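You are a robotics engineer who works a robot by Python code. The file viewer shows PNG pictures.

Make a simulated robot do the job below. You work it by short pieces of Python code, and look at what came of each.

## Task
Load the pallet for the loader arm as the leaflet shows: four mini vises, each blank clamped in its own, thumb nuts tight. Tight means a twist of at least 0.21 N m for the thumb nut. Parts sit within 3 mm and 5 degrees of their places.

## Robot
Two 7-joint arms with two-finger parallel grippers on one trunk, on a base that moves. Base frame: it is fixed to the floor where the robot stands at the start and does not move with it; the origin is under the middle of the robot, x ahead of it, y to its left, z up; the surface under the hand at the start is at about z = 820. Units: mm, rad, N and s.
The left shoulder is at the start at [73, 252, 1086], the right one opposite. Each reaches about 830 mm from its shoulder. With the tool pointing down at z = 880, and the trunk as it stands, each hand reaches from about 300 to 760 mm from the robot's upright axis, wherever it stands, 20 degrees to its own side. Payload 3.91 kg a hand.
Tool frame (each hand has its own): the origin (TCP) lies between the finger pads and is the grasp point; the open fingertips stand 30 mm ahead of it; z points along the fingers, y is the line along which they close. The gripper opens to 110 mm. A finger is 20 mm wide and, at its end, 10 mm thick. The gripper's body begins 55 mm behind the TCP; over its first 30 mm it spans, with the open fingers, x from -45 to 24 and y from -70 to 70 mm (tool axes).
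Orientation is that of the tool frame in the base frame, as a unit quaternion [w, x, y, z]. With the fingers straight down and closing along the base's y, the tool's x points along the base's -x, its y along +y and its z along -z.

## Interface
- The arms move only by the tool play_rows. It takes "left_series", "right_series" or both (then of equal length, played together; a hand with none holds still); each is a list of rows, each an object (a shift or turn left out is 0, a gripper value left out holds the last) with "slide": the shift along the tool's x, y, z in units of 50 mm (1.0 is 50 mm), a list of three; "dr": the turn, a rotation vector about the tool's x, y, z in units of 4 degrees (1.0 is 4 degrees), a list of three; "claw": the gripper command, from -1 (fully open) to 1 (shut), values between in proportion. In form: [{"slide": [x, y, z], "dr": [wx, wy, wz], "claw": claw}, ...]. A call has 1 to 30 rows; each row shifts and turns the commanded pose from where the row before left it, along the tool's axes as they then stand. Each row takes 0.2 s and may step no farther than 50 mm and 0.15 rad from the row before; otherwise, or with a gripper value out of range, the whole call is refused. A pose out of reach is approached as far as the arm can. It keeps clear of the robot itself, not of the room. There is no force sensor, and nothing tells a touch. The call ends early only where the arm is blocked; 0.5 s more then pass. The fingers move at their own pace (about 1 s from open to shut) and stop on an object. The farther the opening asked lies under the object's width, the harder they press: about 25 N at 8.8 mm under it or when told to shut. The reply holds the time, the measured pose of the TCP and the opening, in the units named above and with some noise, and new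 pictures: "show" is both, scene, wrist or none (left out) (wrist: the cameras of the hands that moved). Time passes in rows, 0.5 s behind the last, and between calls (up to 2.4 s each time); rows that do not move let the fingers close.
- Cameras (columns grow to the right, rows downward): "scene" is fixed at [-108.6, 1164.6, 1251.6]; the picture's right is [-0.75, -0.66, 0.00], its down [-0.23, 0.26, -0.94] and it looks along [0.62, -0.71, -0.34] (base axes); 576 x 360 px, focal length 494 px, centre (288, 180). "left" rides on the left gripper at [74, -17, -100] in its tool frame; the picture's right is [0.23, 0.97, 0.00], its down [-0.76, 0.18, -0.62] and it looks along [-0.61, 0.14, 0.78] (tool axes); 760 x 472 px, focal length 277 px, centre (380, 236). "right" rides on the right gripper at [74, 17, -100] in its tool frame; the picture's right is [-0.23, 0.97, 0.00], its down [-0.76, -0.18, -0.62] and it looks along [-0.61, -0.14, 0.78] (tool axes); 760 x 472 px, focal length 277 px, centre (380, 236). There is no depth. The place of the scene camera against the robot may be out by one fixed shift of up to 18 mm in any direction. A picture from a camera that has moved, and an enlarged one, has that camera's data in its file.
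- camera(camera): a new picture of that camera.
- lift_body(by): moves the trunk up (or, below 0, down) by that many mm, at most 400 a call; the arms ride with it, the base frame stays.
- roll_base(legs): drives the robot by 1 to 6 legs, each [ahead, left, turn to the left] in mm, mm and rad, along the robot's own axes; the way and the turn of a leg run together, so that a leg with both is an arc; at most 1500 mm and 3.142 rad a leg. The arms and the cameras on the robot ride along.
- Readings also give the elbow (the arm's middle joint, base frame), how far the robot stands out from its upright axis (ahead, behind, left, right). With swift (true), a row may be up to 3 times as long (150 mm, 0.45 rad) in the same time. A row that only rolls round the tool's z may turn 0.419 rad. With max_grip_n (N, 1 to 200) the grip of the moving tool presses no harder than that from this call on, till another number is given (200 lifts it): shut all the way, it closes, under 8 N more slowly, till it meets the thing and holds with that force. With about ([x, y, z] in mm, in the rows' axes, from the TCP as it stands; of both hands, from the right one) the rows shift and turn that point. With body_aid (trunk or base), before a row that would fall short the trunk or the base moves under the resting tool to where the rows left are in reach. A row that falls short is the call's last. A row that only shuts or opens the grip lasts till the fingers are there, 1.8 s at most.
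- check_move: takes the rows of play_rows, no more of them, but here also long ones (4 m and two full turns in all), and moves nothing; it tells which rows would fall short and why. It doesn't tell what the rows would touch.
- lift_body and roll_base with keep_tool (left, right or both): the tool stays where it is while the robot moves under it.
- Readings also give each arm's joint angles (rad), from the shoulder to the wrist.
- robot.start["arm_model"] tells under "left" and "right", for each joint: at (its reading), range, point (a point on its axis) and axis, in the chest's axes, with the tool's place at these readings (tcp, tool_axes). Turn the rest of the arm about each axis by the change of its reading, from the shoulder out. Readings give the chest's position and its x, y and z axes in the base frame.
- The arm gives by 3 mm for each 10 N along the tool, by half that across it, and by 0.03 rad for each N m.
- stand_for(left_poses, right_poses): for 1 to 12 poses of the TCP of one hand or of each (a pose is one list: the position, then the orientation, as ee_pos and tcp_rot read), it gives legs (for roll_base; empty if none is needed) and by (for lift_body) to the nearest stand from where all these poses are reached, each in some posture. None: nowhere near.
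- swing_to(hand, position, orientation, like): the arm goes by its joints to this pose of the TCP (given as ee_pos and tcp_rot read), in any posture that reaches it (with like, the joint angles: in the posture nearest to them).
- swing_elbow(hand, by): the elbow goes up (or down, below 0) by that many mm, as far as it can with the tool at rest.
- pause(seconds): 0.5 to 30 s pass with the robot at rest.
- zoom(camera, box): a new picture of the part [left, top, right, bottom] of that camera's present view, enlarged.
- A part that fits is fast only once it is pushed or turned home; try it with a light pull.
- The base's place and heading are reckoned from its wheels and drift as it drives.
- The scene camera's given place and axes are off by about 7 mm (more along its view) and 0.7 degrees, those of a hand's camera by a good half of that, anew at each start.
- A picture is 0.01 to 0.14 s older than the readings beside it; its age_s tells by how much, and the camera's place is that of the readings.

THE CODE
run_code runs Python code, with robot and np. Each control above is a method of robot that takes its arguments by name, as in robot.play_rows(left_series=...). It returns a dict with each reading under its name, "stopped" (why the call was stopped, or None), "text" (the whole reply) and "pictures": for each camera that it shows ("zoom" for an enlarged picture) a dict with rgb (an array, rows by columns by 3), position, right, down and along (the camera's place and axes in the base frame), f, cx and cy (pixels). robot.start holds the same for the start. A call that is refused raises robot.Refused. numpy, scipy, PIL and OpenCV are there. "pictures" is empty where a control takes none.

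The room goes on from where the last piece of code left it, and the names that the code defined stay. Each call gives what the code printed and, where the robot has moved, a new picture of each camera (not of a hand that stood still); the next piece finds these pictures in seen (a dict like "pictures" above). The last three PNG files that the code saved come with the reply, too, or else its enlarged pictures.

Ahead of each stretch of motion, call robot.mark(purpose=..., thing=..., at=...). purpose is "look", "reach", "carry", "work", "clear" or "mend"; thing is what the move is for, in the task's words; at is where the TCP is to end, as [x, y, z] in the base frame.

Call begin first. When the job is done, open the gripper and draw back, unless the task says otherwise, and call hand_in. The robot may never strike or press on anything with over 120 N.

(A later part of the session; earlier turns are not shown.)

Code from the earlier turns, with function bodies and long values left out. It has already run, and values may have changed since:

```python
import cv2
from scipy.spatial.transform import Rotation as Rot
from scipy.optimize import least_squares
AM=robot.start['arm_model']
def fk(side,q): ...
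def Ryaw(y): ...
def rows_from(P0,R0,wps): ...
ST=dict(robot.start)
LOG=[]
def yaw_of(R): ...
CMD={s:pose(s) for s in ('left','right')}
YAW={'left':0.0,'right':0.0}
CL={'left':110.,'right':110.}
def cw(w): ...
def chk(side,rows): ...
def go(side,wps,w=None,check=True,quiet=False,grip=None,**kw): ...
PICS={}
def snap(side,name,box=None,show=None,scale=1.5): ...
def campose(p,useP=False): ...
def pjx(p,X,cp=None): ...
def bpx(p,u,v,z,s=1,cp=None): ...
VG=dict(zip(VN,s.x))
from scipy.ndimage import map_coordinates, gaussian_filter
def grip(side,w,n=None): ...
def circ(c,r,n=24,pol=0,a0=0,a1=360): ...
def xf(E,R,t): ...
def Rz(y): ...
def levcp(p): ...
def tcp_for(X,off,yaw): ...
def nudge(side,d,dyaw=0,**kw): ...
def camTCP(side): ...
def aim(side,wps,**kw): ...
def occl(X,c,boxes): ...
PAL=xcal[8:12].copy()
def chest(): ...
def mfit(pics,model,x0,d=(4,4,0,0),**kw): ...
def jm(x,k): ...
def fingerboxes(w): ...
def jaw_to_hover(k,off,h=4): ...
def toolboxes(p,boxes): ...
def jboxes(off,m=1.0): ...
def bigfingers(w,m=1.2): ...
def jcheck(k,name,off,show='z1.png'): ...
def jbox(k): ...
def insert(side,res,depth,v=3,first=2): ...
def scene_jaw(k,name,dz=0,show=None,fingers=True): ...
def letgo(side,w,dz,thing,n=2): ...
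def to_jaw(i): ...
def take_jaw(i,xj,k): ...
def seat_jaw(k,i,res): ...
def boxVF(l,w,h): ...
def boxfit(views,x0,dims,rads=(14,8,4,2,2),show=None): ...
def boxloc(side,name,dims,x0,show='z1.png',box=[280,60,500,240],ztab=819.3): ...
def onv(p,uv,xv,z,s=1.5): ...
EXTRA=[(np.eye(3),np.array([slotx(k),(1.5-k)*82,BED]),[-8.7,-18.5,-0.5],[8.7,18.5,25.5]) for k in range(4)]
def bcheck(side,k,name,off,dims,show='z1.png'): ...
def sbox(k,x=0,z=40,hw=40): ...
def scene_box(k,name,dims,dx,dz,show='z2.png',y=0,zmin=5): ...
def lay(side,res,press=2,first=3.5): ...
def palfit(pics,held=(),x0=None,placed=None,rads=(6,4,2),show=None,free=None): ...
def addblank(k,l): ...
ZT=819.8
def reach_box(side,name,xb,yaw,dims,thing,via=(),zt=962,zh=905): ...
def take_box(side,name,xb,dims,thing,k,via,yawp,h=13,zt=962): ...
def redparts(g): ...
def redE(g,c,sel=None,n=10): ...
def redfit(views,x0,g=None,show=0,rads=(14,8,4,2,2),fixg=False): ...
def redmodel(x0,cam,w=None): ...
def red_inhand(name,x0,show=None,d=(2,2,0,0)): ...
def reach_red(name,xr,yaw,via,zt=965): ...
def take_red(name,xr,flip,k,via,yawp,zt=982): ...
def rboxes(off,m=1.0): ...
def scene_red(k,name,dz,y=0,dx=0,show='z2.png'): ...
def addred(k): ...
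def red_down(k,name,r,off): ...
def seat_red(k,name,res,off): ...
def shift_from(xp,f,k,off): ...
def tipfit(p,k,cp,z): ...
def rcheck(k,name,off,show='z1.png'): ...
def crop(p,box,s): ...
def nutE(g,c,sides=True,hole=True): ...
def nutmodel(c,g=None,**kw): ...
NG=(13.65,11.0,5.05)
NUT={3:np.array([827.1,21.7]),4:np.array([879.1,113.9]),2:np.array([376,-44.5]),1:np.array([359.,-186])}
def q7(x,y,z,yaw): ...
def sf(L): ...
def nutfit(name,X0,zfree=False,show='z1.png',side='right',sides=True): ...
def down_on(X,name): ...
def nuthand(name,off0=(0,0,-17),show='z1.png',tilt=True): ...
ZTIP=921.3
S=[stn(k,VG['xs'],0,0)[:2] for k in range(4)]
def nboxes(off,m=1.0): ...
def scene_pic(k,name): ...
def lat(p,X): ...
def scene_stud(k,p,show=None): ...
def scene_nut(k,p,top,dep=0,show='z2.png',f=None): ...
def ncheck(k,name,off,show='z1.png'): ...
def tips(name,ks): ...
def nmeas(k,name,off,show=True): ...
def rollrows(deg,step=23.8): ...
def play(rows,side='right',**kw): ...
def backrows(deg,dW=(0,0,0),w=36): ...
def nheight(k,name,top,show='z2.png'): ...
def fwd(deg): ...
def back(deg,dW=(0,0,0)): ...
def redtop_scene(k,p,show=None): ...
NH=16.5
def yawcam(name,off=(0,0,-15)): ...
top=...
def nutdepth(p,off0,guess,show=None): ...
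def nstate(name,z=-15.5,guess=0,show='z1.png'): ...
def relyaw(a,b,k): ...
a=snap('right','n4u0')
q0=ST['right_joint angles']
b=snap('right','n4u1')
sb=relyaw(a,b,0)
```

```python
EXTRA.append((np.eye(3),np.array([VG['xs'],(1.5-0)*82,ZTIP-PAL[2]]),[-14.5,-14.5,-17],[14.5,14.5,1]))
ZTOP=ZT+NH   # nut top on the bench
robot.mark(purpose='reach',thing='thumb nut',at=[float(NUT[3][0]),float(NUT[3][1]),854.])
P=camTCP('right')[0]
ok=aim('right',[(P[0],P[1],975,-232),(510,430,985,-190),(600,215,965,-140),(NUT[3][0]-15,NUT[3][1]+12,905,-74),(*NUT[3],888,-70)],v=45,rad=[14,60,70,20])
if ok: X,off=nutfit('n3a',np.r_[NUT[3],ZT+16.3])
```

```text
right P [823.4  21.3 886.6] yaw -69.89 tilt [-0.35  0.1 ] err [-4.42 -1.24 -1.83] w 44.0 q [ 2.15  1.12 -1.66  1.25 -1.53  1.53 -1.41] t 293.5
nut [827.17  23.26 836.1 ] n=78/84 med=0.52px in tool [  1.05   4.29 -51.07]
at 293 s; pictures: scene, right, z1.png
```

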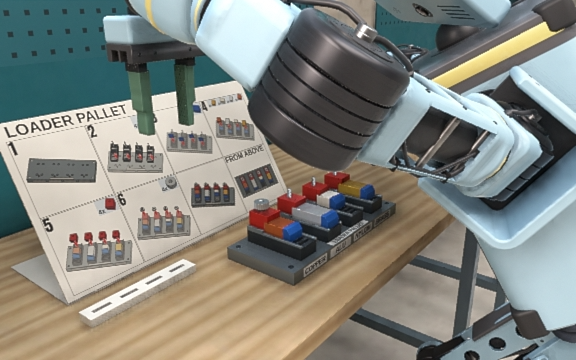

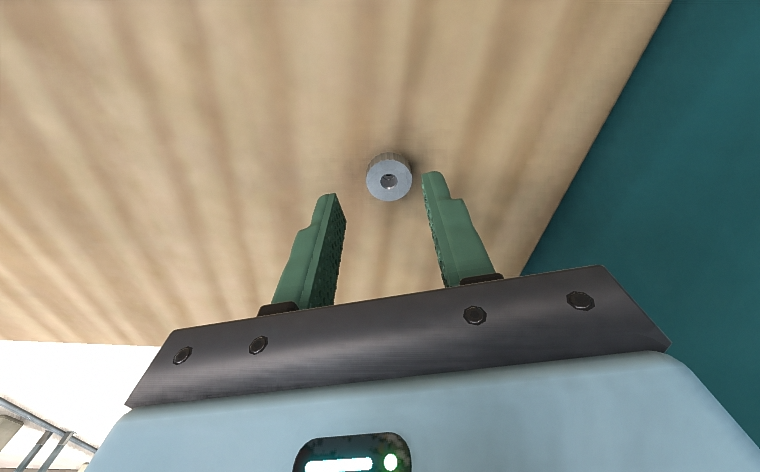

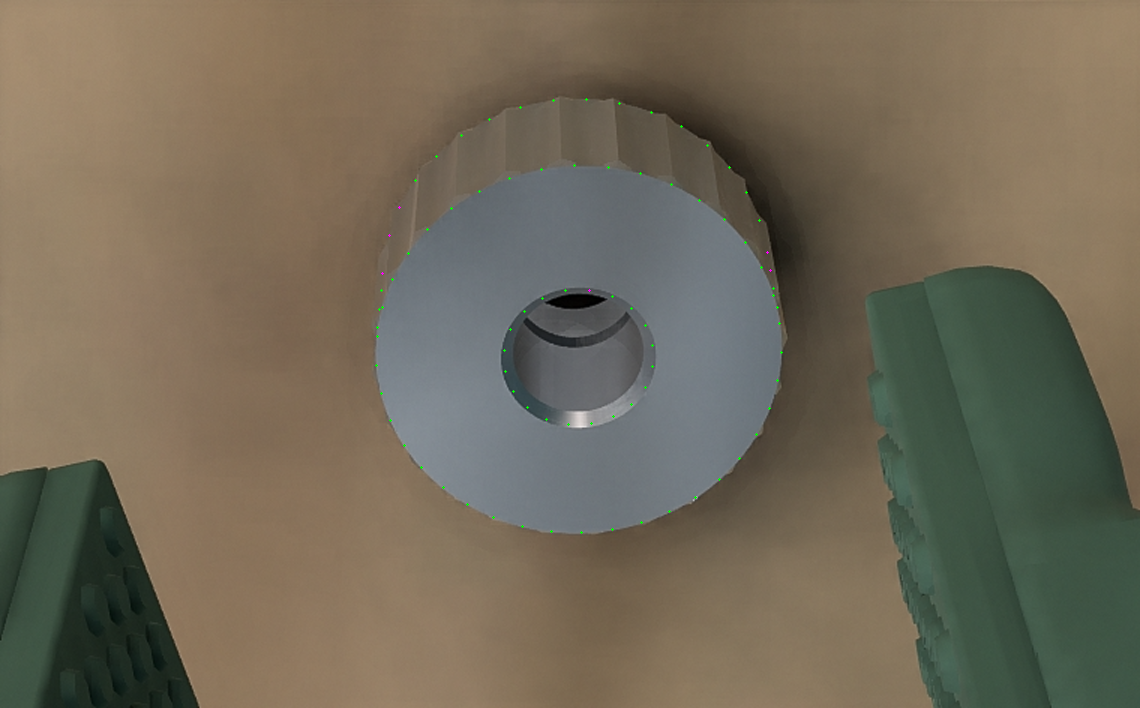

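```python
def picknut(X,name):
    if not down_on(X,name+'a'): return
    X,off=nutfit(name+'b',X,zfree=True,show=None)
    if np.abs(off[:2]).max()>4 or not -20<off[2]<-14.5: print('check');return
    d=Rz(YAW['right'])@np.array([off[0],off[1],0])
    rows=rows_from(*CMD['right'],[(CMD['right'][0]+d,CMD['right'][1])]);rows[0]['claw']=cw(36)
    CL['right']=16
    if not play(rows+[{'claw':cw(16)}]): return
    return nuthand(name+'c',(0,0,off[2]))[0]
ZG=ZT+34
offn=picknut(X,'n3')
```

```text
right P [829.6  21.6 853.6] yaw -69.80 tilt [-0.25  0.04] err [-2.29 -1.6  -1.43] w 44.0 q [ 2.08  1.1  -1.66  1.2  -1.54  1.46 -1.42] t 294.5
nut [826.65  22.32 836.49] n=80/84 med=0.25px in tool [ -1.11  -1.66 -18.06]
right P [825.6  23.2 853.6] yaw -69.80 tilt [-0.25  0.04] err [-4.34 -0.47 -1.43] w 25.4 q [ 2.08  1.11 -1.66  1.22 -1.54  1.46 -1.41] t 295.2
  allow [4.363, -1.571]
in hand [  0.86  -0.08 -17.72] n=60/68 med=0.71px score 33 with tilt [  0.95  -0.05 -17.89   0.07  -0.07] n=62/68 med=0.44px
at 295 s; pictures: scene, right, z1.png
```

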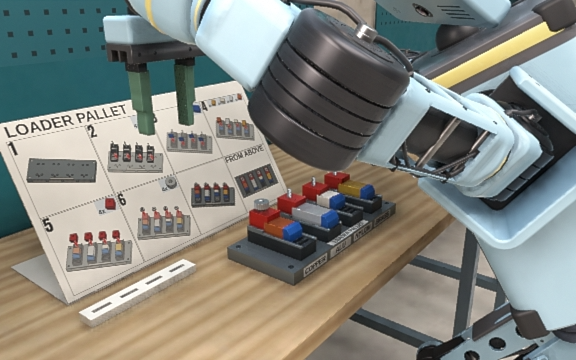

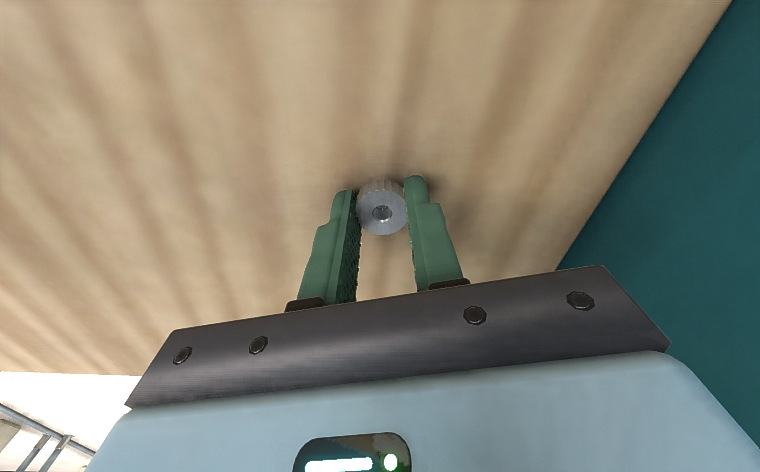

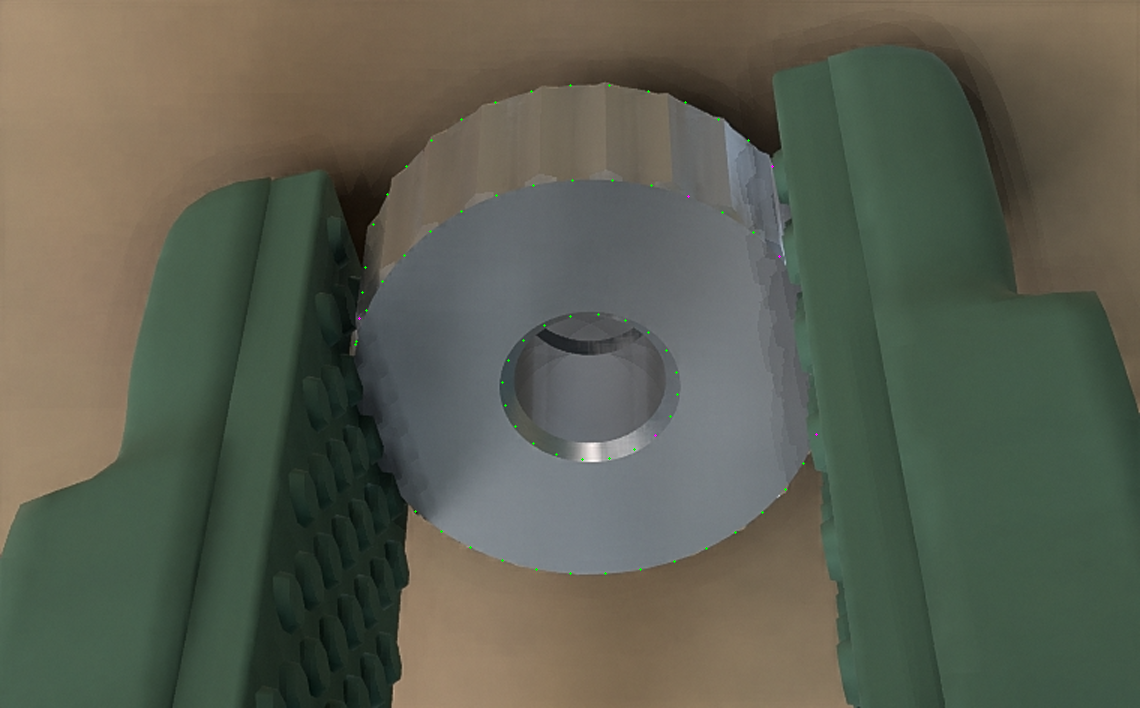

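```python
def carrynut(k,off,via,yaw,name):
    zh=ZTIP+5+NH-off[2];T=tcp_for([*S[k],0],[off[0],off[1],0],yaw)[:2]
    robot.mark(purpose='carry',thing='thumb nut',at=[float(T[0]),float(T[1]),float(zh-16)])
    P=camTCP('right')[0]
    ok=aim('right',[(P[0],P[1],P[2]+36,YAW['right']+3)]+via+[(*T,978,yaw),(*T,zh,yaw)],v=45,rad=[20]+[70]*len(via)+[12])
    print(ST["right joints allow a turn about the tool's z of"],ST['right_elbow'])
    if not ok: return
    o,xt=nuthand(name+'d',off,show=None);f=snap('right',name+'ef',show='z1.png')
    return o
offn=carrynut(1,offn,[(590,240,975,30),(490,440,985,84)],95,'n3')
p=scene_pic(1,'n3es');scene_stud(1,p,show='z3.png')
d,x,l=nmeas(1,'n3g',offn)
```

```text
right P [473.4 498.4 960.9] yaw 94.94 tilt [-0.09  0.24] err [-0.47 -0.45  0.28] w 25.4 q [ 2.23  0.13 -1.51  1.75 -1.44  1.62 -2.77] t 300.3
[6.109, -0.175] [584.1, 210.0, 1130.3]
in hand [  0.9   -0.01 -17.75] n=59/68 med=0.54px score 37 with tilt [  0.88  -0.03 -17.74   0.28  -0.06] n=61/68 med=0.37px
scene stud [0.04 0.15] n=44/44 med=0.42px score 29
pal [428.27 456.69 844.01   2.82] n=67/174 med=0.08px score 61 shift [-2.12 -1.51] gap 6.17 tilt [-0.15  0.2 ]
scene nut lat, top over tip [-2.31 22.8 ] n=40/41 med=0.55px score 25 l [-0.76 -0.65]
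  hand lateral -2.59
at 300 s; pictures: scene, right, z1.png, z3.png, z2.png
```

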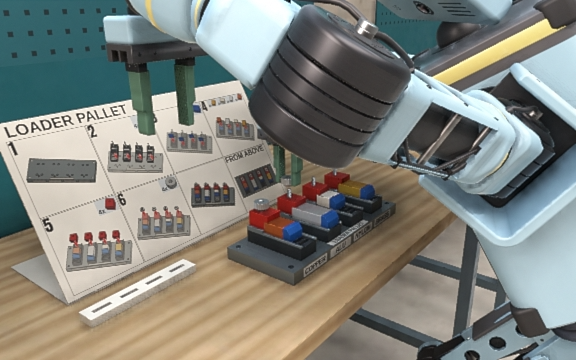

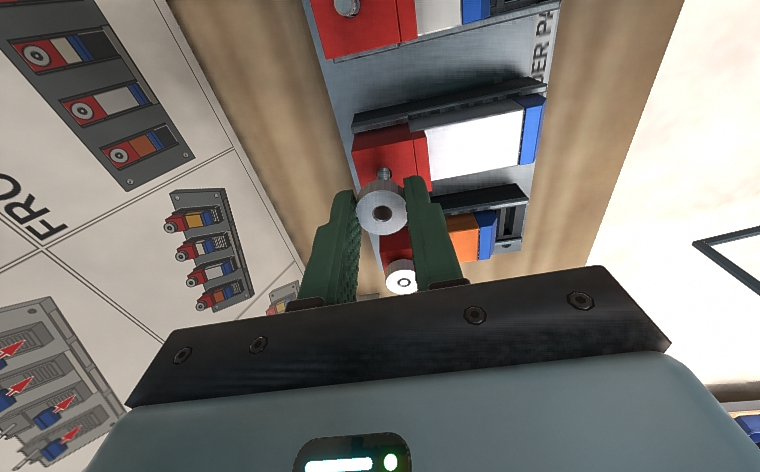

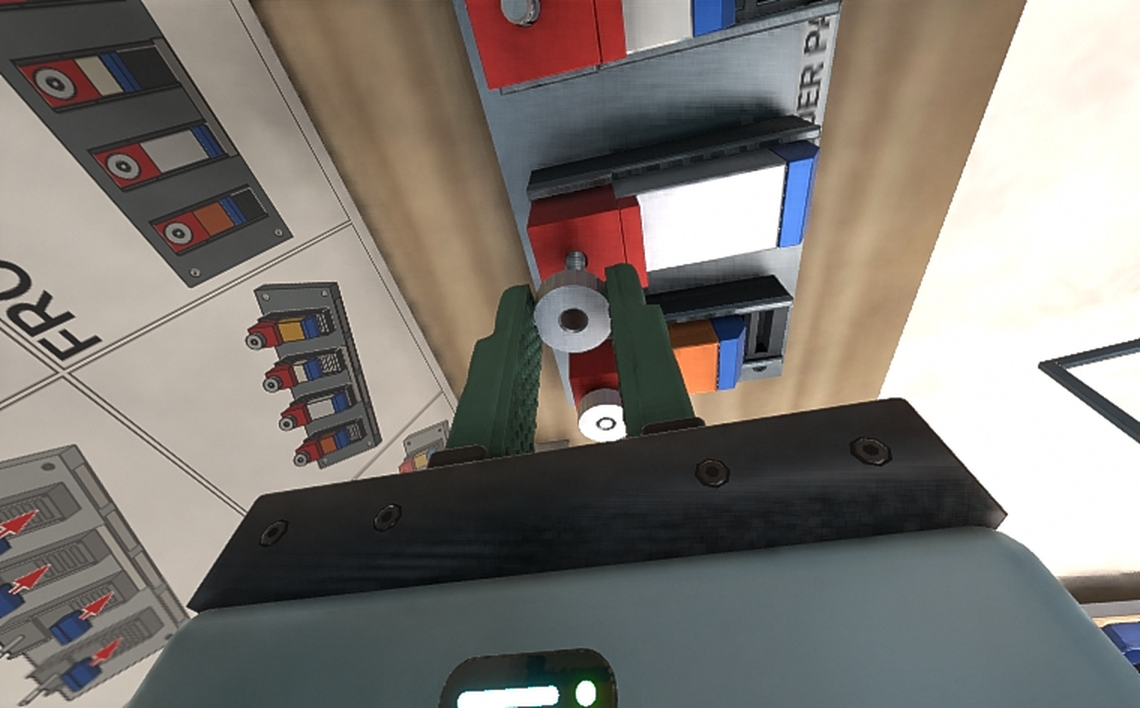

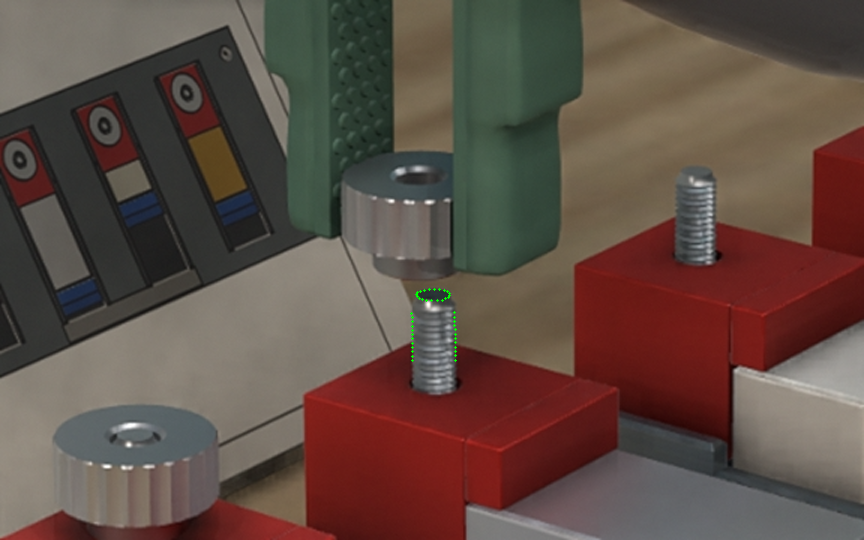

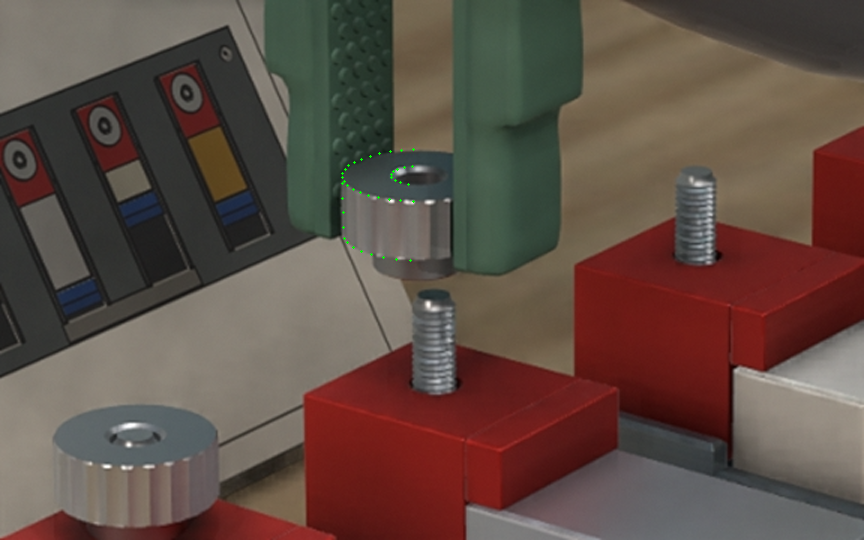

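```python
BIAS=np.array([0.5,0.25])
def fuse(d,x,l):
    s=d[:2]+BIAS;top=NH-d[2]
    if x is not None:
        e=-(x[0]-0.15)-s@l[:2]
        if abs(e)<1.5 and abs(x[1]-top)<2: s=s+0.6*e*l[:2];top=(top+x[1])/2
    print('  -> shift',s,'top %.2f'%top);return s,top
def nut_on(k,name,off,s,top):
    nudge('right',[s[0],s[1],-(top-NH-2.0)],v=3)
    s,top=fuse(*nmeas(k,name+'h',off,show=False))
    if np.linalg.norm(s)>2: print('large offset');return
    P=CMD['right'][0]+[s[0],s[1],0];y=YAW['right']
    robot.mark(purpose='work',thing='thumb nut',at=[float(S[k][0]),float(S[k][1]),938.])
    if not go('right',[(P[0],P[1],P[2]-0.8,y),(P[0],P[1],P[2]-(top-NH)-4,y)],v=2.5,rad=0.3): return
    s,top=fuse(*nmeas(k,name+'i',off,show=False))
    if top>NH-2.2: print('did not enter');return
    P=CMD['right'][0]+[s[0]*0.6,s[1]*0.6,-(top-5.1)-2.5]
    if not go('right',[(*P,y)],v=3.5): return
    x,t,ph=nstate(name+'l',off[2],5.0);nheight(k,name+'l',t+0.2);return t
s,top=fuse(d,x,l)
dep=nut_on(1,'n3',offn,s,top)
```

```text
-> shift [-1.8  -1.42] top 22.74
right P [471.4 498.  956.5] yaw 94.78 tilt [-0.1  0.4] err [-0.67  0.56  0.12] w 25.4 q [ 2.22  0.13 -1.51  1.76 -1.45  1.61 -2.75] t 301.1
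pal [429.21 455.99 843.19   2.81] n=68/173 med=0.10px score 59 shift [ 0.1  -0.43] gap 1.55 tilt [-0.18  0.17]
scene nut lat, top over tip [ 0.29 18.27] n=40/43 med=0.47px score 30 l [-0.76 -0.65]
  hand lateral -0.20
  -> shift [ 0.51 -0.26] top 18.16
right P [471.7 498.6 951.2] yaw 94.78 tilt [-0.17  0.16] err [-0.87  1.42  0.48] w 25.3 q [ 2.21  0.13 -1.52  1.76 -1.46  1.61 -2.76] t 302.4
pal [429.1  456.74 844.05   2.88] n=69/165 med=0.08px score 61 shift [-0.22  0.02] gap -4.09 tilt [-0.09  0.1 ]
scene nut lat, top over tip [-0.09 12.56] n=43/44 med=0.48px score 32 l [-0.76 -0.65]
  hand lateral -0.15
  -> shift [-0.01  0.02] top 12.49
right P [471.3 498.5 943.1] yaw 94.78 tilt [0.24 0.09] err [-1.27  1.31  2.26] w 25.4 q [ 2.2   0.13 -1.53  1.77 -1.47  1.6  -2.75] t 303.4
   n3l [  0.9   -0.06 -17.9 ] depth 4.98 n=30/30 med=0.12px score 29 phase 0.8 (0.07) w 25.4 yaw read 94.78 cam 94.59 cmd 95.12
  top over tip 4.91 lat -0.18 n=46/47 med=0.41px score 33
at 303 s; pictures: scene, right, z1.png, z2.png
```

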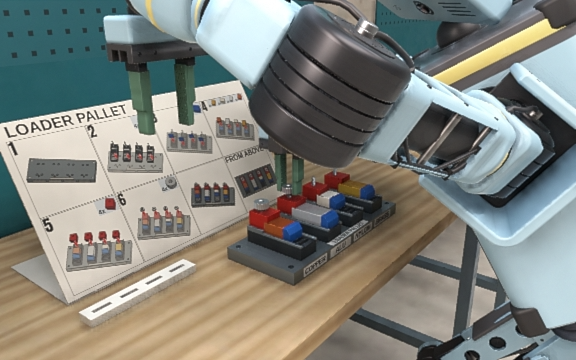

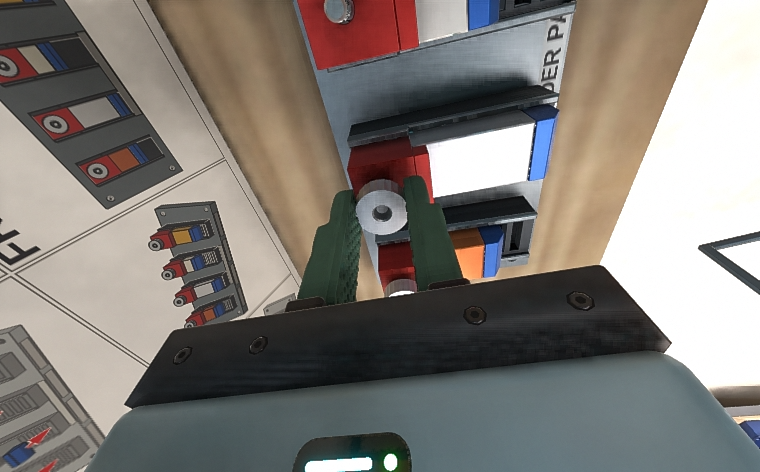

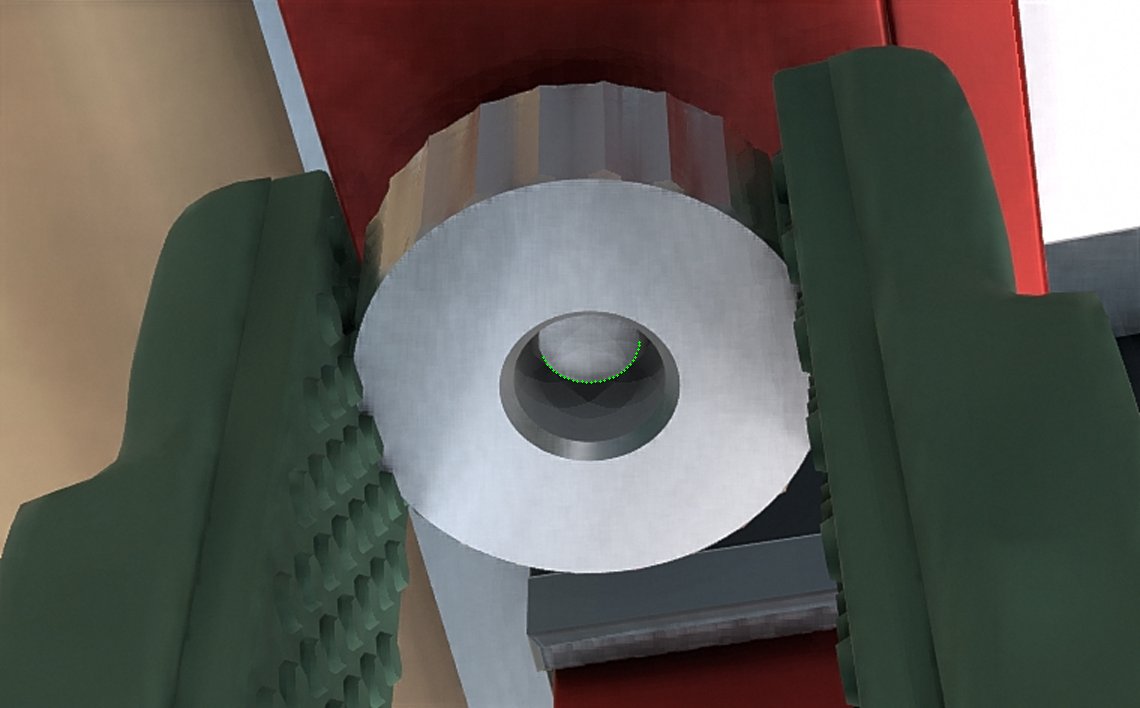

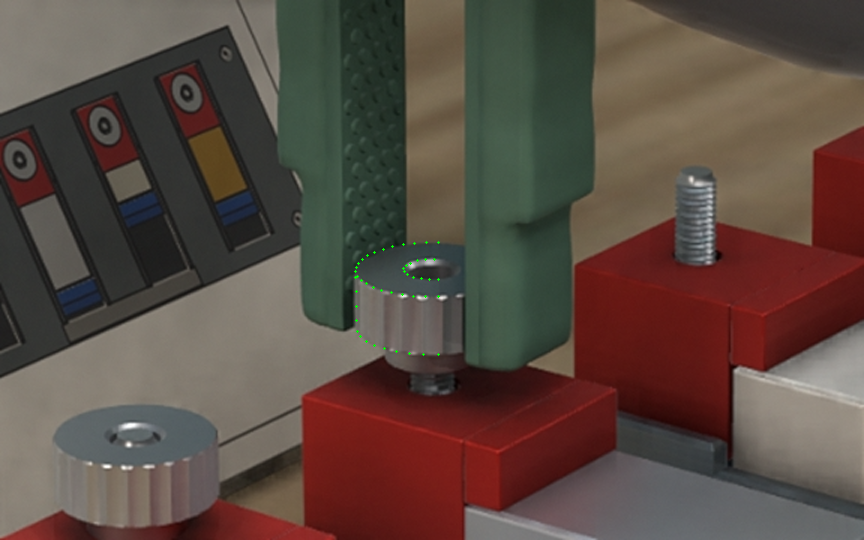

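```python
def rundown(k,name,off,dep,stroke=322,n=4,scene=True):
    # first stroke: the nut is still in the grip; ease the hand onto its axis in the slow first row
    R=CMD['right'][1];dW=Rz(YAW['right'])@np.array([off[0],off[1],0])
    rows=[{'slide':[float(v) for v in R.T@dW/50],'dr':[0,0,1.75]}]+rollrows(stroke-7)
    t=chk('right',rows)
    if 'every row is in reach' not in t: print('NOT MOVED',t);return dep,None
    if not play(rows): return dep,None
    cen=np.zeros(2);z=off[2]+1.2
    for i in range(n):
        x,t,ph=nstate(name+'p%d'%i,z,dep-1.1);adv=dep-t;dep=t
        if scene: nheight(k,name+'p%d'%i,t+0.1)
        if not 0.85<adv<1.35: print('advance',adv);return dep,x
        if i==0: dz=min(0,x[2]+15.5)
        if not back(stroke,(cen[0],cen[1],dz)): return dep,None
        x,t,ph=nstate(name+'r%d'%i,-15.5,dep,show=None)
        cen=(Rz(YAW['right'])@np.array([x[0],x[1],0]))[:2]*0.5;dz=float(np.clip(x[2]-1.1+15.7,-2,0.5));z=x[2]
        if i<n-1 and not fwd(stroke): return dep,None
    return dep,x
dep,x=rundown(1,'n3',offn,dep)
```

```text
right P [471.6 499.3 942.2] yaw 132.71 tilt [ 0.31 -0.14] err [-0.9   1.21  1.36] w 25.3 q [ 2.55  0.08 -1.88  1.76 -1.17  1.25  2.78] t 307.1
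  allow [0.524, -5.76]
   n3p0 [  0.67  -0.02 -17.54] depth 3.90 n=30/30 med=0.12px score 29 phase 2.4 (0.08) w 25.3 yaw read 132.71 cam 132.58 cmd 133.12
  top over tip 3.70 lat -0.27 n=63/65 med=0.27px score 53
right P [471.6 498.4 938.8] yaw 95.11 tilt [-0.25  0.07] err [-0.9   0.31  0.01] w 36.2 q [ 2.19  0.12 -1.53  1.76 -1.48  1.6  -2.76] t 311.3
  allow [6.109, -0.175]
   n3r0 [ -0.31  -0.85 -14.53] depth 3.88 n=30/30 med=0.14px score 29 phase 9.5 (0.10) w 36.2 yaw read 95.11 cam 94.97 cmd 95.12
right P [471.6 499.6 936.8] yaw 132.97 tilt [-0.26 -0.01] err [-0.9   1.51 -1.99] w 25.4 q [ 2.53  0.08 -1.87  1.76 -1.19  1.26  2.78] t 315.6
  allow [0.524, -5.76]
   n3p1 [ -0.31  -0.04 -14.3 ] depth 2.79 n=30/30 med=0.09px score 29 phase 3.0 (0.06) w 25.4 yaw read 132.97 cam 132.84 cmd 133.12
  top over tip 2.63 lat -0.33 n=56/58 med=0.27px score 50
right P [471.6 501.  939.9] yaw 94.94 tilt [-0.16 -0.01] err [-1.33  3.03  1.04] w 36.4 q [ 2.2   0.12 -1.53  1.76 -1.47  1.61 -2.76] t 319.5
  allow [6.109, -0.175]
   n3r1 [ -0.99  -0.82 -16.63] depth 2.79 n=30/30 med=0.10px score 29 phase 10.6 (0.13) w 36.4 yaw read 94.94 cam 94.94 cmd 95.12
right P [472.5 499.  939.7] yaw 132.71 tilt [-0.1   0.05] err [-0.43  1.03  0.84] w 25.3 q [ 2.52  0.09 -1.85  1.76 -1.2   1.27  2.79] t 323.4
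  allow [0.524, -5.76]
   n3p2 [ -1.08  -0.05 -16.96] depth 1.71 n=30/30 med=0.23px score 28 phase 3.6 (0.04) w 25.3 yaw read 132.71 cam 132.72 cmd 133.12
  top over tip 1.54 lat -0.38 n=53/56 med=0.31px score 42
right P [472.3 498.8 937.5] yaw 94.62 tilt [-0.08 -0.08] err [-1.08  1.29  0.64] w 36.1 q [ 2.17  0.13 -1.52  1.76 -1.5   1.61 -2.75] t 327.9
  allow [6.109, -0.175]
   n3r2 [  0.28   0.09 -15.22] depth 1.72 n=30/30 med=0.13px score 29 phase 10.5 (0.18) w 36.1 yaw read 94.62 cam 94.72 cmd 95.12
right P [470.7 498.6 936.9] yaw 132.35 tilt [ 0. -0.] err [-2.68  1.09  0.04] w 25.2 q [ 2.49  0.09 -1.83  1.77 -1.23  1.29  2.81] t 331.8
  allow [0.524, -5.76]
   n3p3 [ -0.15  -0.04 -14.92] depth 0.62 n=30/30 med=0.18px score 28 phase 1.7 (0.12) w 25.2 yaw read 132.35 cam 132.26 cmd 133.12
  top over tip 0.48 lat -0.29 n=56/59 med=0.32px score 44
right P [470.8 498.6 935.5] yaw 94.78 tilt [-0.16 -0.01] err [-2.53  0.95 -0.74] w 36.4 q [ 2.18  0.13 -1.53  1.76 -1.49  1.61 -2.75] t 335.7
  allow [6.109, -0.175]
   n3r3 [ -0.18  -0.54 -15.65] depth 0.61 n=30/30 med=0.09px score 29 phase 9.4 (0.13) w 36.4 yaw read 94.78 cam 94.65 cmd 95.12
at 336 s; pictures: scene, right, z1.png, z2.png
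```

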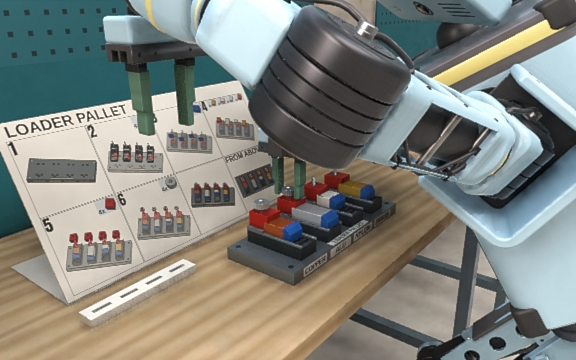

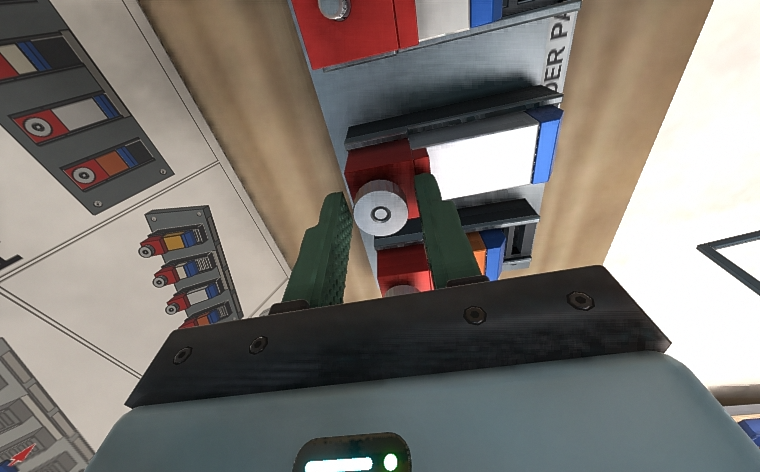

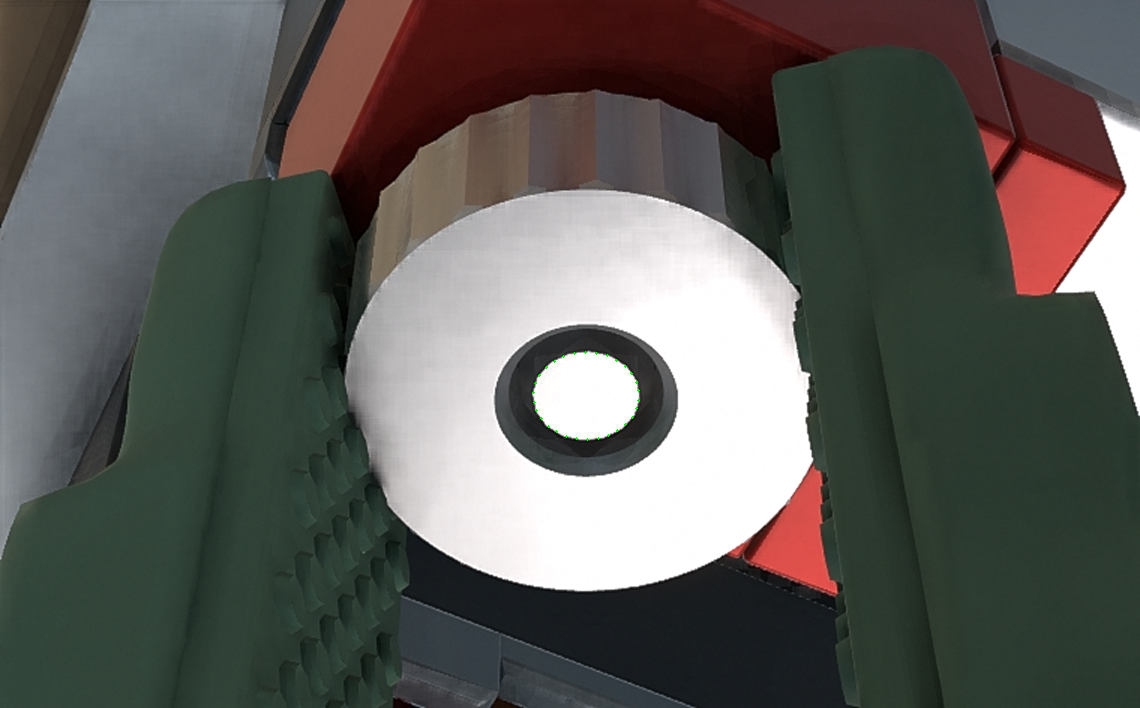

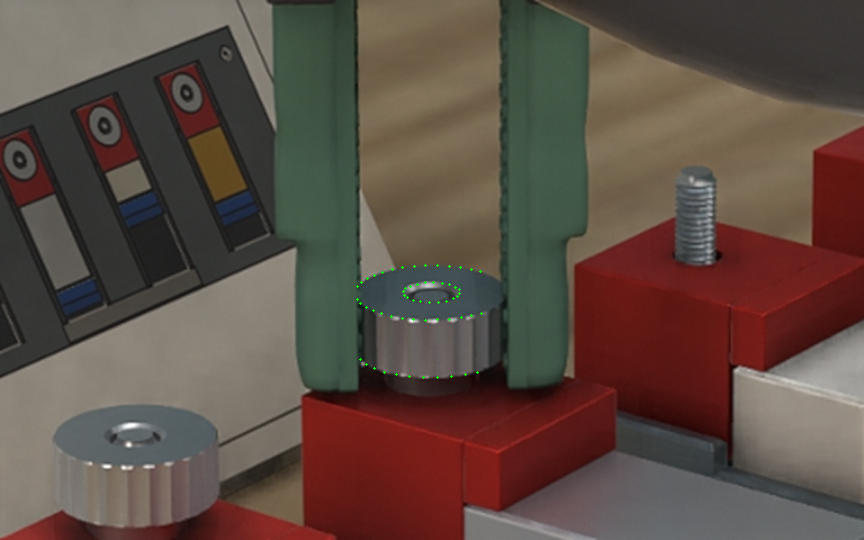

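```python
def tighten(k,name,dep,extra=58):
    ang=min(322,7+(dep+0.11)/1.25*360+extra)
    if not fwd(ang): return
    x,t,ph=nstate(name+'s',-15.8,-0.1);print('  hand turned %.0f, nut %.0f'%(ang,(dep-t)/1.25*360));return t
t=tighten(1,'n3',dep);nheight(1,'n3s',0)
```

```text
right P [472.4 497.6 935.7] yaw -180.00 tilt [-0.23 -0.  ] err [-0.93 -0.05 -0.54] w 27.1 q [ 2.41  0.11 -1.75  1.77 -1.3   1.38  2.  ] t 339.2
  allow [1.047, -5.061]
   n3s [ -0.76  -0.07 -16.11] depth -0.07 n=30/30 med=0.20px score 28 phase 4.8 (0.10) w 27.1 yaw read -180.00 cam 179.83 cmd 179.88
  hand turned 275, nut 200
  top over tip 0.13 lat 0.27 n=37/37 med=0.43px score 27
at 339 s; pictures: scene, right, z1.png, z2.png
```

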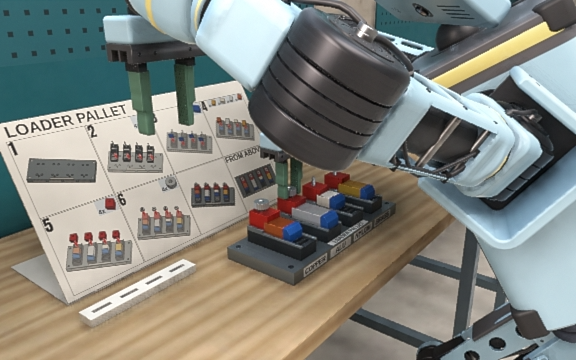

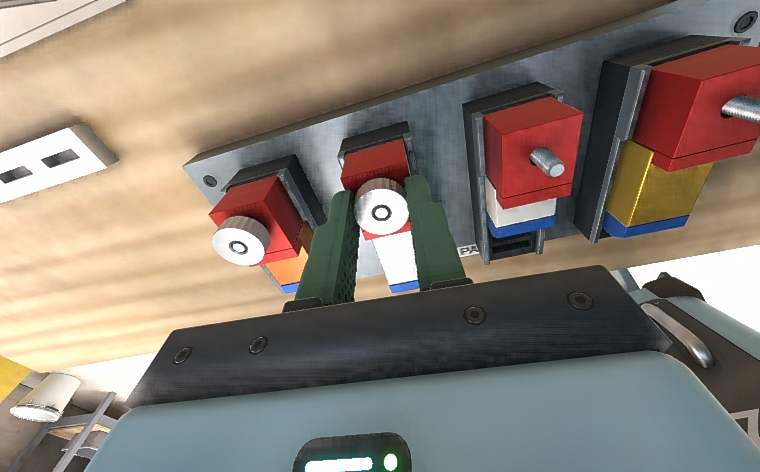

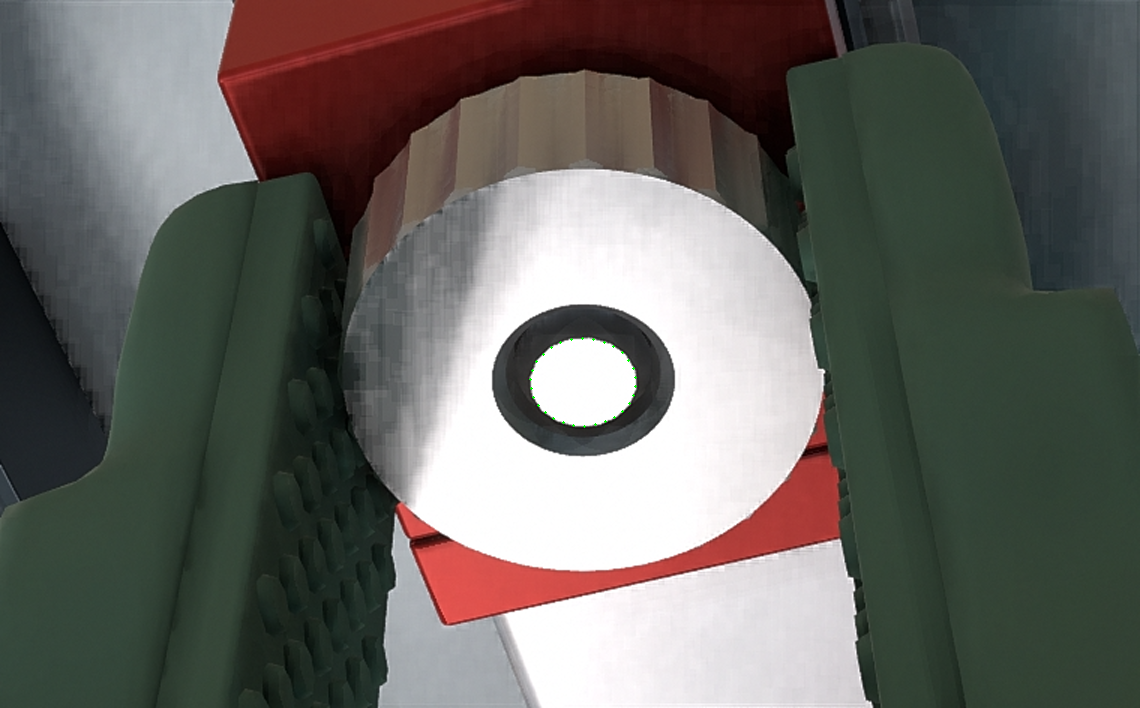

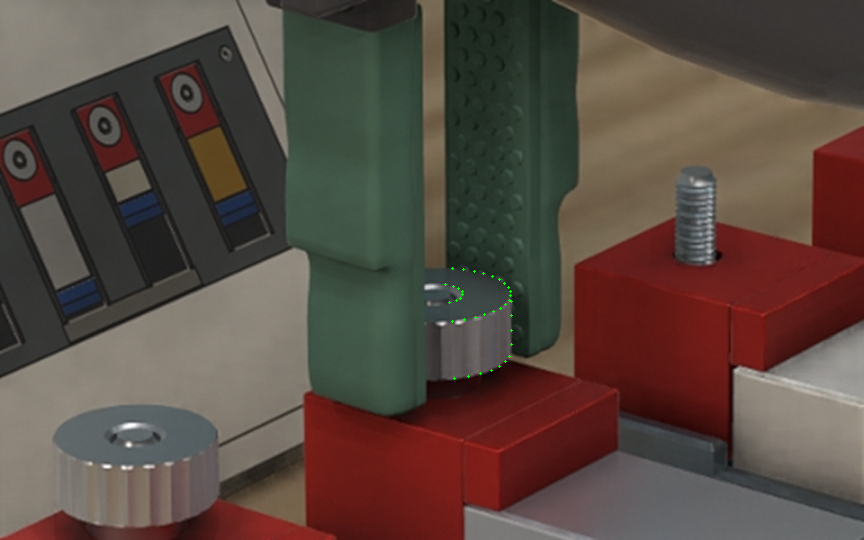

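```python
def open_check(k,name):
    a=snap('right',name+'u0');q0=ST['right_joint angles']
    robot.mark(purpose='clear',thing='thumb nut',at=[float(S[k][0]),float(S[k][1]),975.])
    grip('right',44)
    b=snap('right',name+'u1');sb=relyaw(a,b,k);print('spring-back %.2f deg = %.2f Nm'%(sb,-np.radians(sb)/0.03),q0,ST['right_joint angles'])
    nstate(name+'u',-16,-0.1)
    EXTRA.append((np.eye(3),np.array([VG['xs'],(1.5-k)*82,ZTIP-PAL[2]]),[-14.5,-14.5,-17],[14.5,14.5,1]))
open_check(1,'n3')
```

```text
right P [472.8 498.1 935.7] yaw 179.43 tilt [-0.11  0.  ] err [-0.53  0.45 -0.54] w 43.9 q [ 2.41  0.11 -1.75  1.76 -1.3   1.38  2.01] t 339.7
  camera moved [ 0.47 -0.32 -0.24] turned [-0.01  0.09 -0.62] n 195 med 0.19
spring-back -0.62 deg = 0.36 Nm [2.409, 0.11, -1.751, 1.768, -1.3, 1.375, 2.004] [2.409, 0.11, -1.751, 1.765, -1.3, 1.375, 2.012]
   n3u [ -0.25   0.47 -16.12] depth -0.09 n=30/30 med=0.29px score 27 phase 4.6 (0.06) w 43.9 yaw read 179.43 cam 179.29 cmd 179.88
at 340 s; pictures: scene, right, z1.png
```

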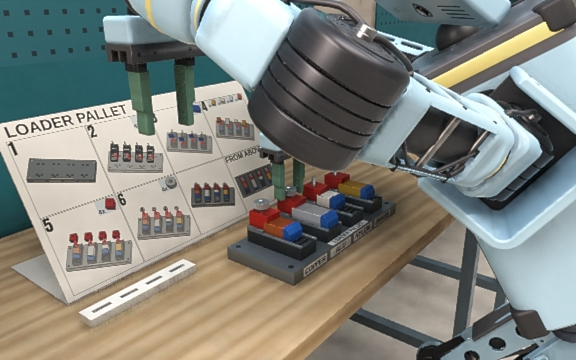

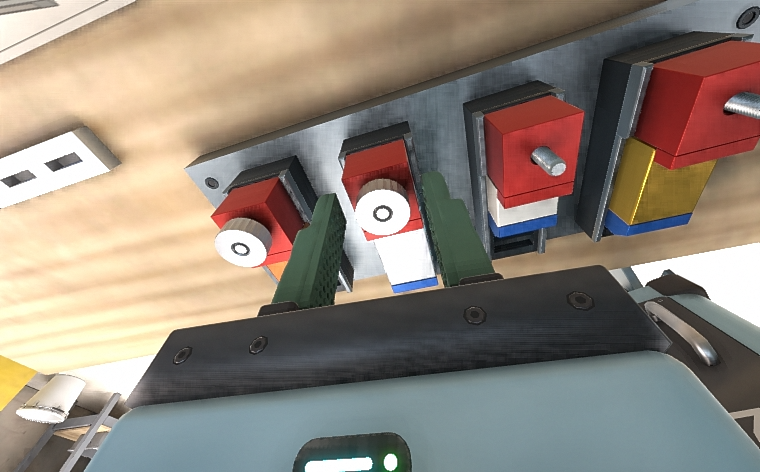

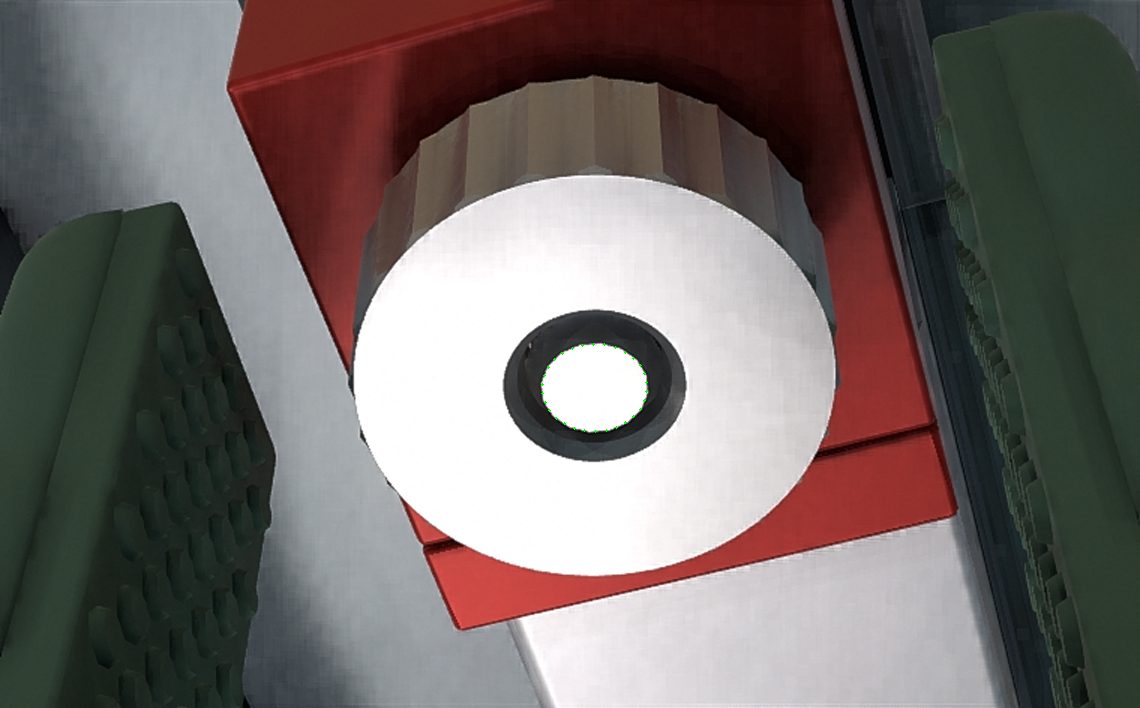

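```python
b0=np.array(ST['robot x, y, heading']);ch=chest();Rb0=Rz(np.degrees(b0[2]))
chrel=(Rb0.T@(ch[0]-[b0[0],b0[1],0]),Rb0.T@ch[1]);print(chrel[0])
RNG=np.array(AM['right']['range'])
def chest_at(b): R=Rz(b[2]);return (R@chrel[0]+[b[0],b[1],0],R@chrel[1])
def posture(b,P,ez=1110):
    c=chest_at(b);sh=c[0]+c[1]@np.array([20,-252,0]);dv=np.array(P[:2])-sh[:2];yaw=np.degrees(np.arctan2(dv[1],dv[0]))-130
    q=np.array([2.2,0.5,-1.5,1.6,-1.45,1.6,0.])
    def f(q):
        p,r,pts=fk('right',q);p=c[1]@p+c[0];r=c[1]@r;el=c[1]@pts[3]+c[0]
        return np.r_[p-P,300*Rot.from_matrix(Ryaw(yaw)@r.T).as_rotvec(),0.05*(el[2]-ez)]
    s=least_squares(f,q);return s.x,np.linalg.norm(s.fun[:6]),np.linalg.norm(dv)
for b in [(-70,270,8),(-40,250,5),(-20,240,0),(-50,230,10),(0,260,0),(-30,210,12),(20,250,-5),(-60,200,18),(-76,223,22.9)]:
    print(b,'sh',(chest_at(b)[0]+chest_at(b)[1]@np.array([20,-252,0])).round())
    for nm,P in(('n1',[*NUT[1],854]),('n2',[*NUT[2],854]),('s2',[*S[2],960]),('s3',[*S[3],960])):
        q,e,dd=posture(b,np.array(P));print('   ',nm,'d %.0f'%dd,q[:6],'e %.1f'%e)
snap('right','rear',show='z1.png')
```

```text
[  54.74   -4.52 1094.3 ]
(-70, 270, 8) sh [  37.   26. 1084.]
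    n1 d 386 [ 1.31  1.7  -0.98  2.04 -1.57  1.35] e 0.0
    n2 d 346 [ 2.53  1.33 -2.17  2.18 -1.6   1.36] e 0.0
    s2 d 586 [ 2.18 -0.11 -1.45  1.   -1.57  1.7 ] e 0.0
    s3 d 539 [ 2.18  0.16 -1.47  1.32 -1.53  1.7 ] e 0.0
(-40, 250, 5) sh [  54.    1. 1084.]
    n1 d 358 [ 1.07  1.68 -0.72  2.14 -1.59  1.36] e 0.0
    n2 d 325 [ 2.42  1.25 -2.06  2.26 -1.62  1.36] e 0.0
    s2 d 591 [ 2.18 -0.23 -1.44  0.97 -1.58  1.7 ] e 0.0
    s3 d 540 [ 2.18  0.05 -1.46  1.31 -1.53  1.7 ] e 0.0
(-20, 240, 0) sh [  52.  -17. 1084.]
    n1 d 351 [ 6.22  1.69 -5.87  2.17 -1.6   1.36] e 0.0
    n2 d 325 [ 2.33  1.12 -1.96  2.26 -1.62  1.36] e 0.0
    s2 d 605 [ 2.18 -0.39 -1.42  0.85 -1.6   1.7 ] e 0.0
    s3 d 552 [ 2.18 -0.1  -1.45  1.24 -1.54  1.7 ] e 0.0
(-50, 230, 10) sh [  65.  -10. 1084.]
    n1 d 342 [ 1.56  1.76 -1.22  2.2  -1.61  1.36] e 0.0
    n2 d 312 [ 2.51  1.32 -2.16  2.31 -1.63  1.36] e 0.0
    s2 d 591 [ 2.18 -0.17 -1.45  0.97 -1.58  1.7 ] e 0.0
    s3 d 538 [ 2.18  0.11 -1.46  1.32 -1.53  1.7 ] e 0.0
(0, 260, 0) sh [  72.    3. 1084.]
    n1 d 344 [ 0.79  1.67 -0.44  2.19 -1.61  1.36] e 0.0
    n2 d 308 [ 2.38  1.21 -2.03  2.32 -1.64  1.36] e 0.0
    s2 d 577 [ 2.18 -0.28 -1.44  1.08 -1.56  1.7 ] e 0.0
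    s3 d 524 [ 2.18 -0.01 -1.45  1.4  -1.52  1.7 ] e 0.0
(-30, 210, 12) sh [  94.  -26. 1084.]
    n1 d 310 [ 1.73  1.83 -1.4   2.32 -1.63  1.36] e 0.0
    n2 d 283 [ 2.57  1.35 -2.23  2.41 -1.66  1.36] e 0.0
    s2 d 584 [ 2.18 -0.16 -1.45  1.03 -1.57  1.7 ] e 0.0
    s3 d 527 [ 2.18  0.12 -1.46  1.38 -1.53  1.7 ] e 0.0
(20, 250, -5) sh [  69.  -12. 1084.]
    n1 d 338 [ 6.04  1.71 -5.69  2.21 -1.61  1.36] e 0.0
    n2 d 308 [ 2.31  1.07 -1.95  2.32 -1.64  1.36] e 0.0
    s2 d 589 [ 2.18 -0.43 -1.43  0.98 -1.58  1.7 ] e 0.0
    s3 d 536 [ 2.18 -0.15 -1.45  1.33 -1.53  1.7 ] e 0.0
(-60, 200, 18) sh [  88.  -22. 1084.]
    n1 d 317 [ 1.83  1.92 -1.5   2.29 -1.63  1.36] e 0.0
    n2 d 289 [ 2.95  1.44 -2.61  2.39 -1.65  1.36] e 0.0
    s2 d 584 [ 2.18 -0.04 -1.46  1.02 -1.57  1.7 ] e 0.0
    s3 d 529 [ 2.18  0.23 -1.47  1.38 -1.53  1.7 ] e 0.0
(-76, 223, 22.9) sh [  90.   15. 1084.]
    n1 d 336 [ 5.05  1.07 -4.73  2.22 -4.75 -1.36] e 0.0
    n2 d 292 [ 1.43  1.73 -1.1   2.38 -1.65  1.36] e 0.0
    s2 d 556 [ 2.18  0.17 -1.47  1.22 -1.55  1.7 ] e 0.0
    s3 d 503 [ 2.18  0.43 -1.48  1.51 -1.51  1.7 ] e 0.0
at 340 s; pictures: z1.png
```

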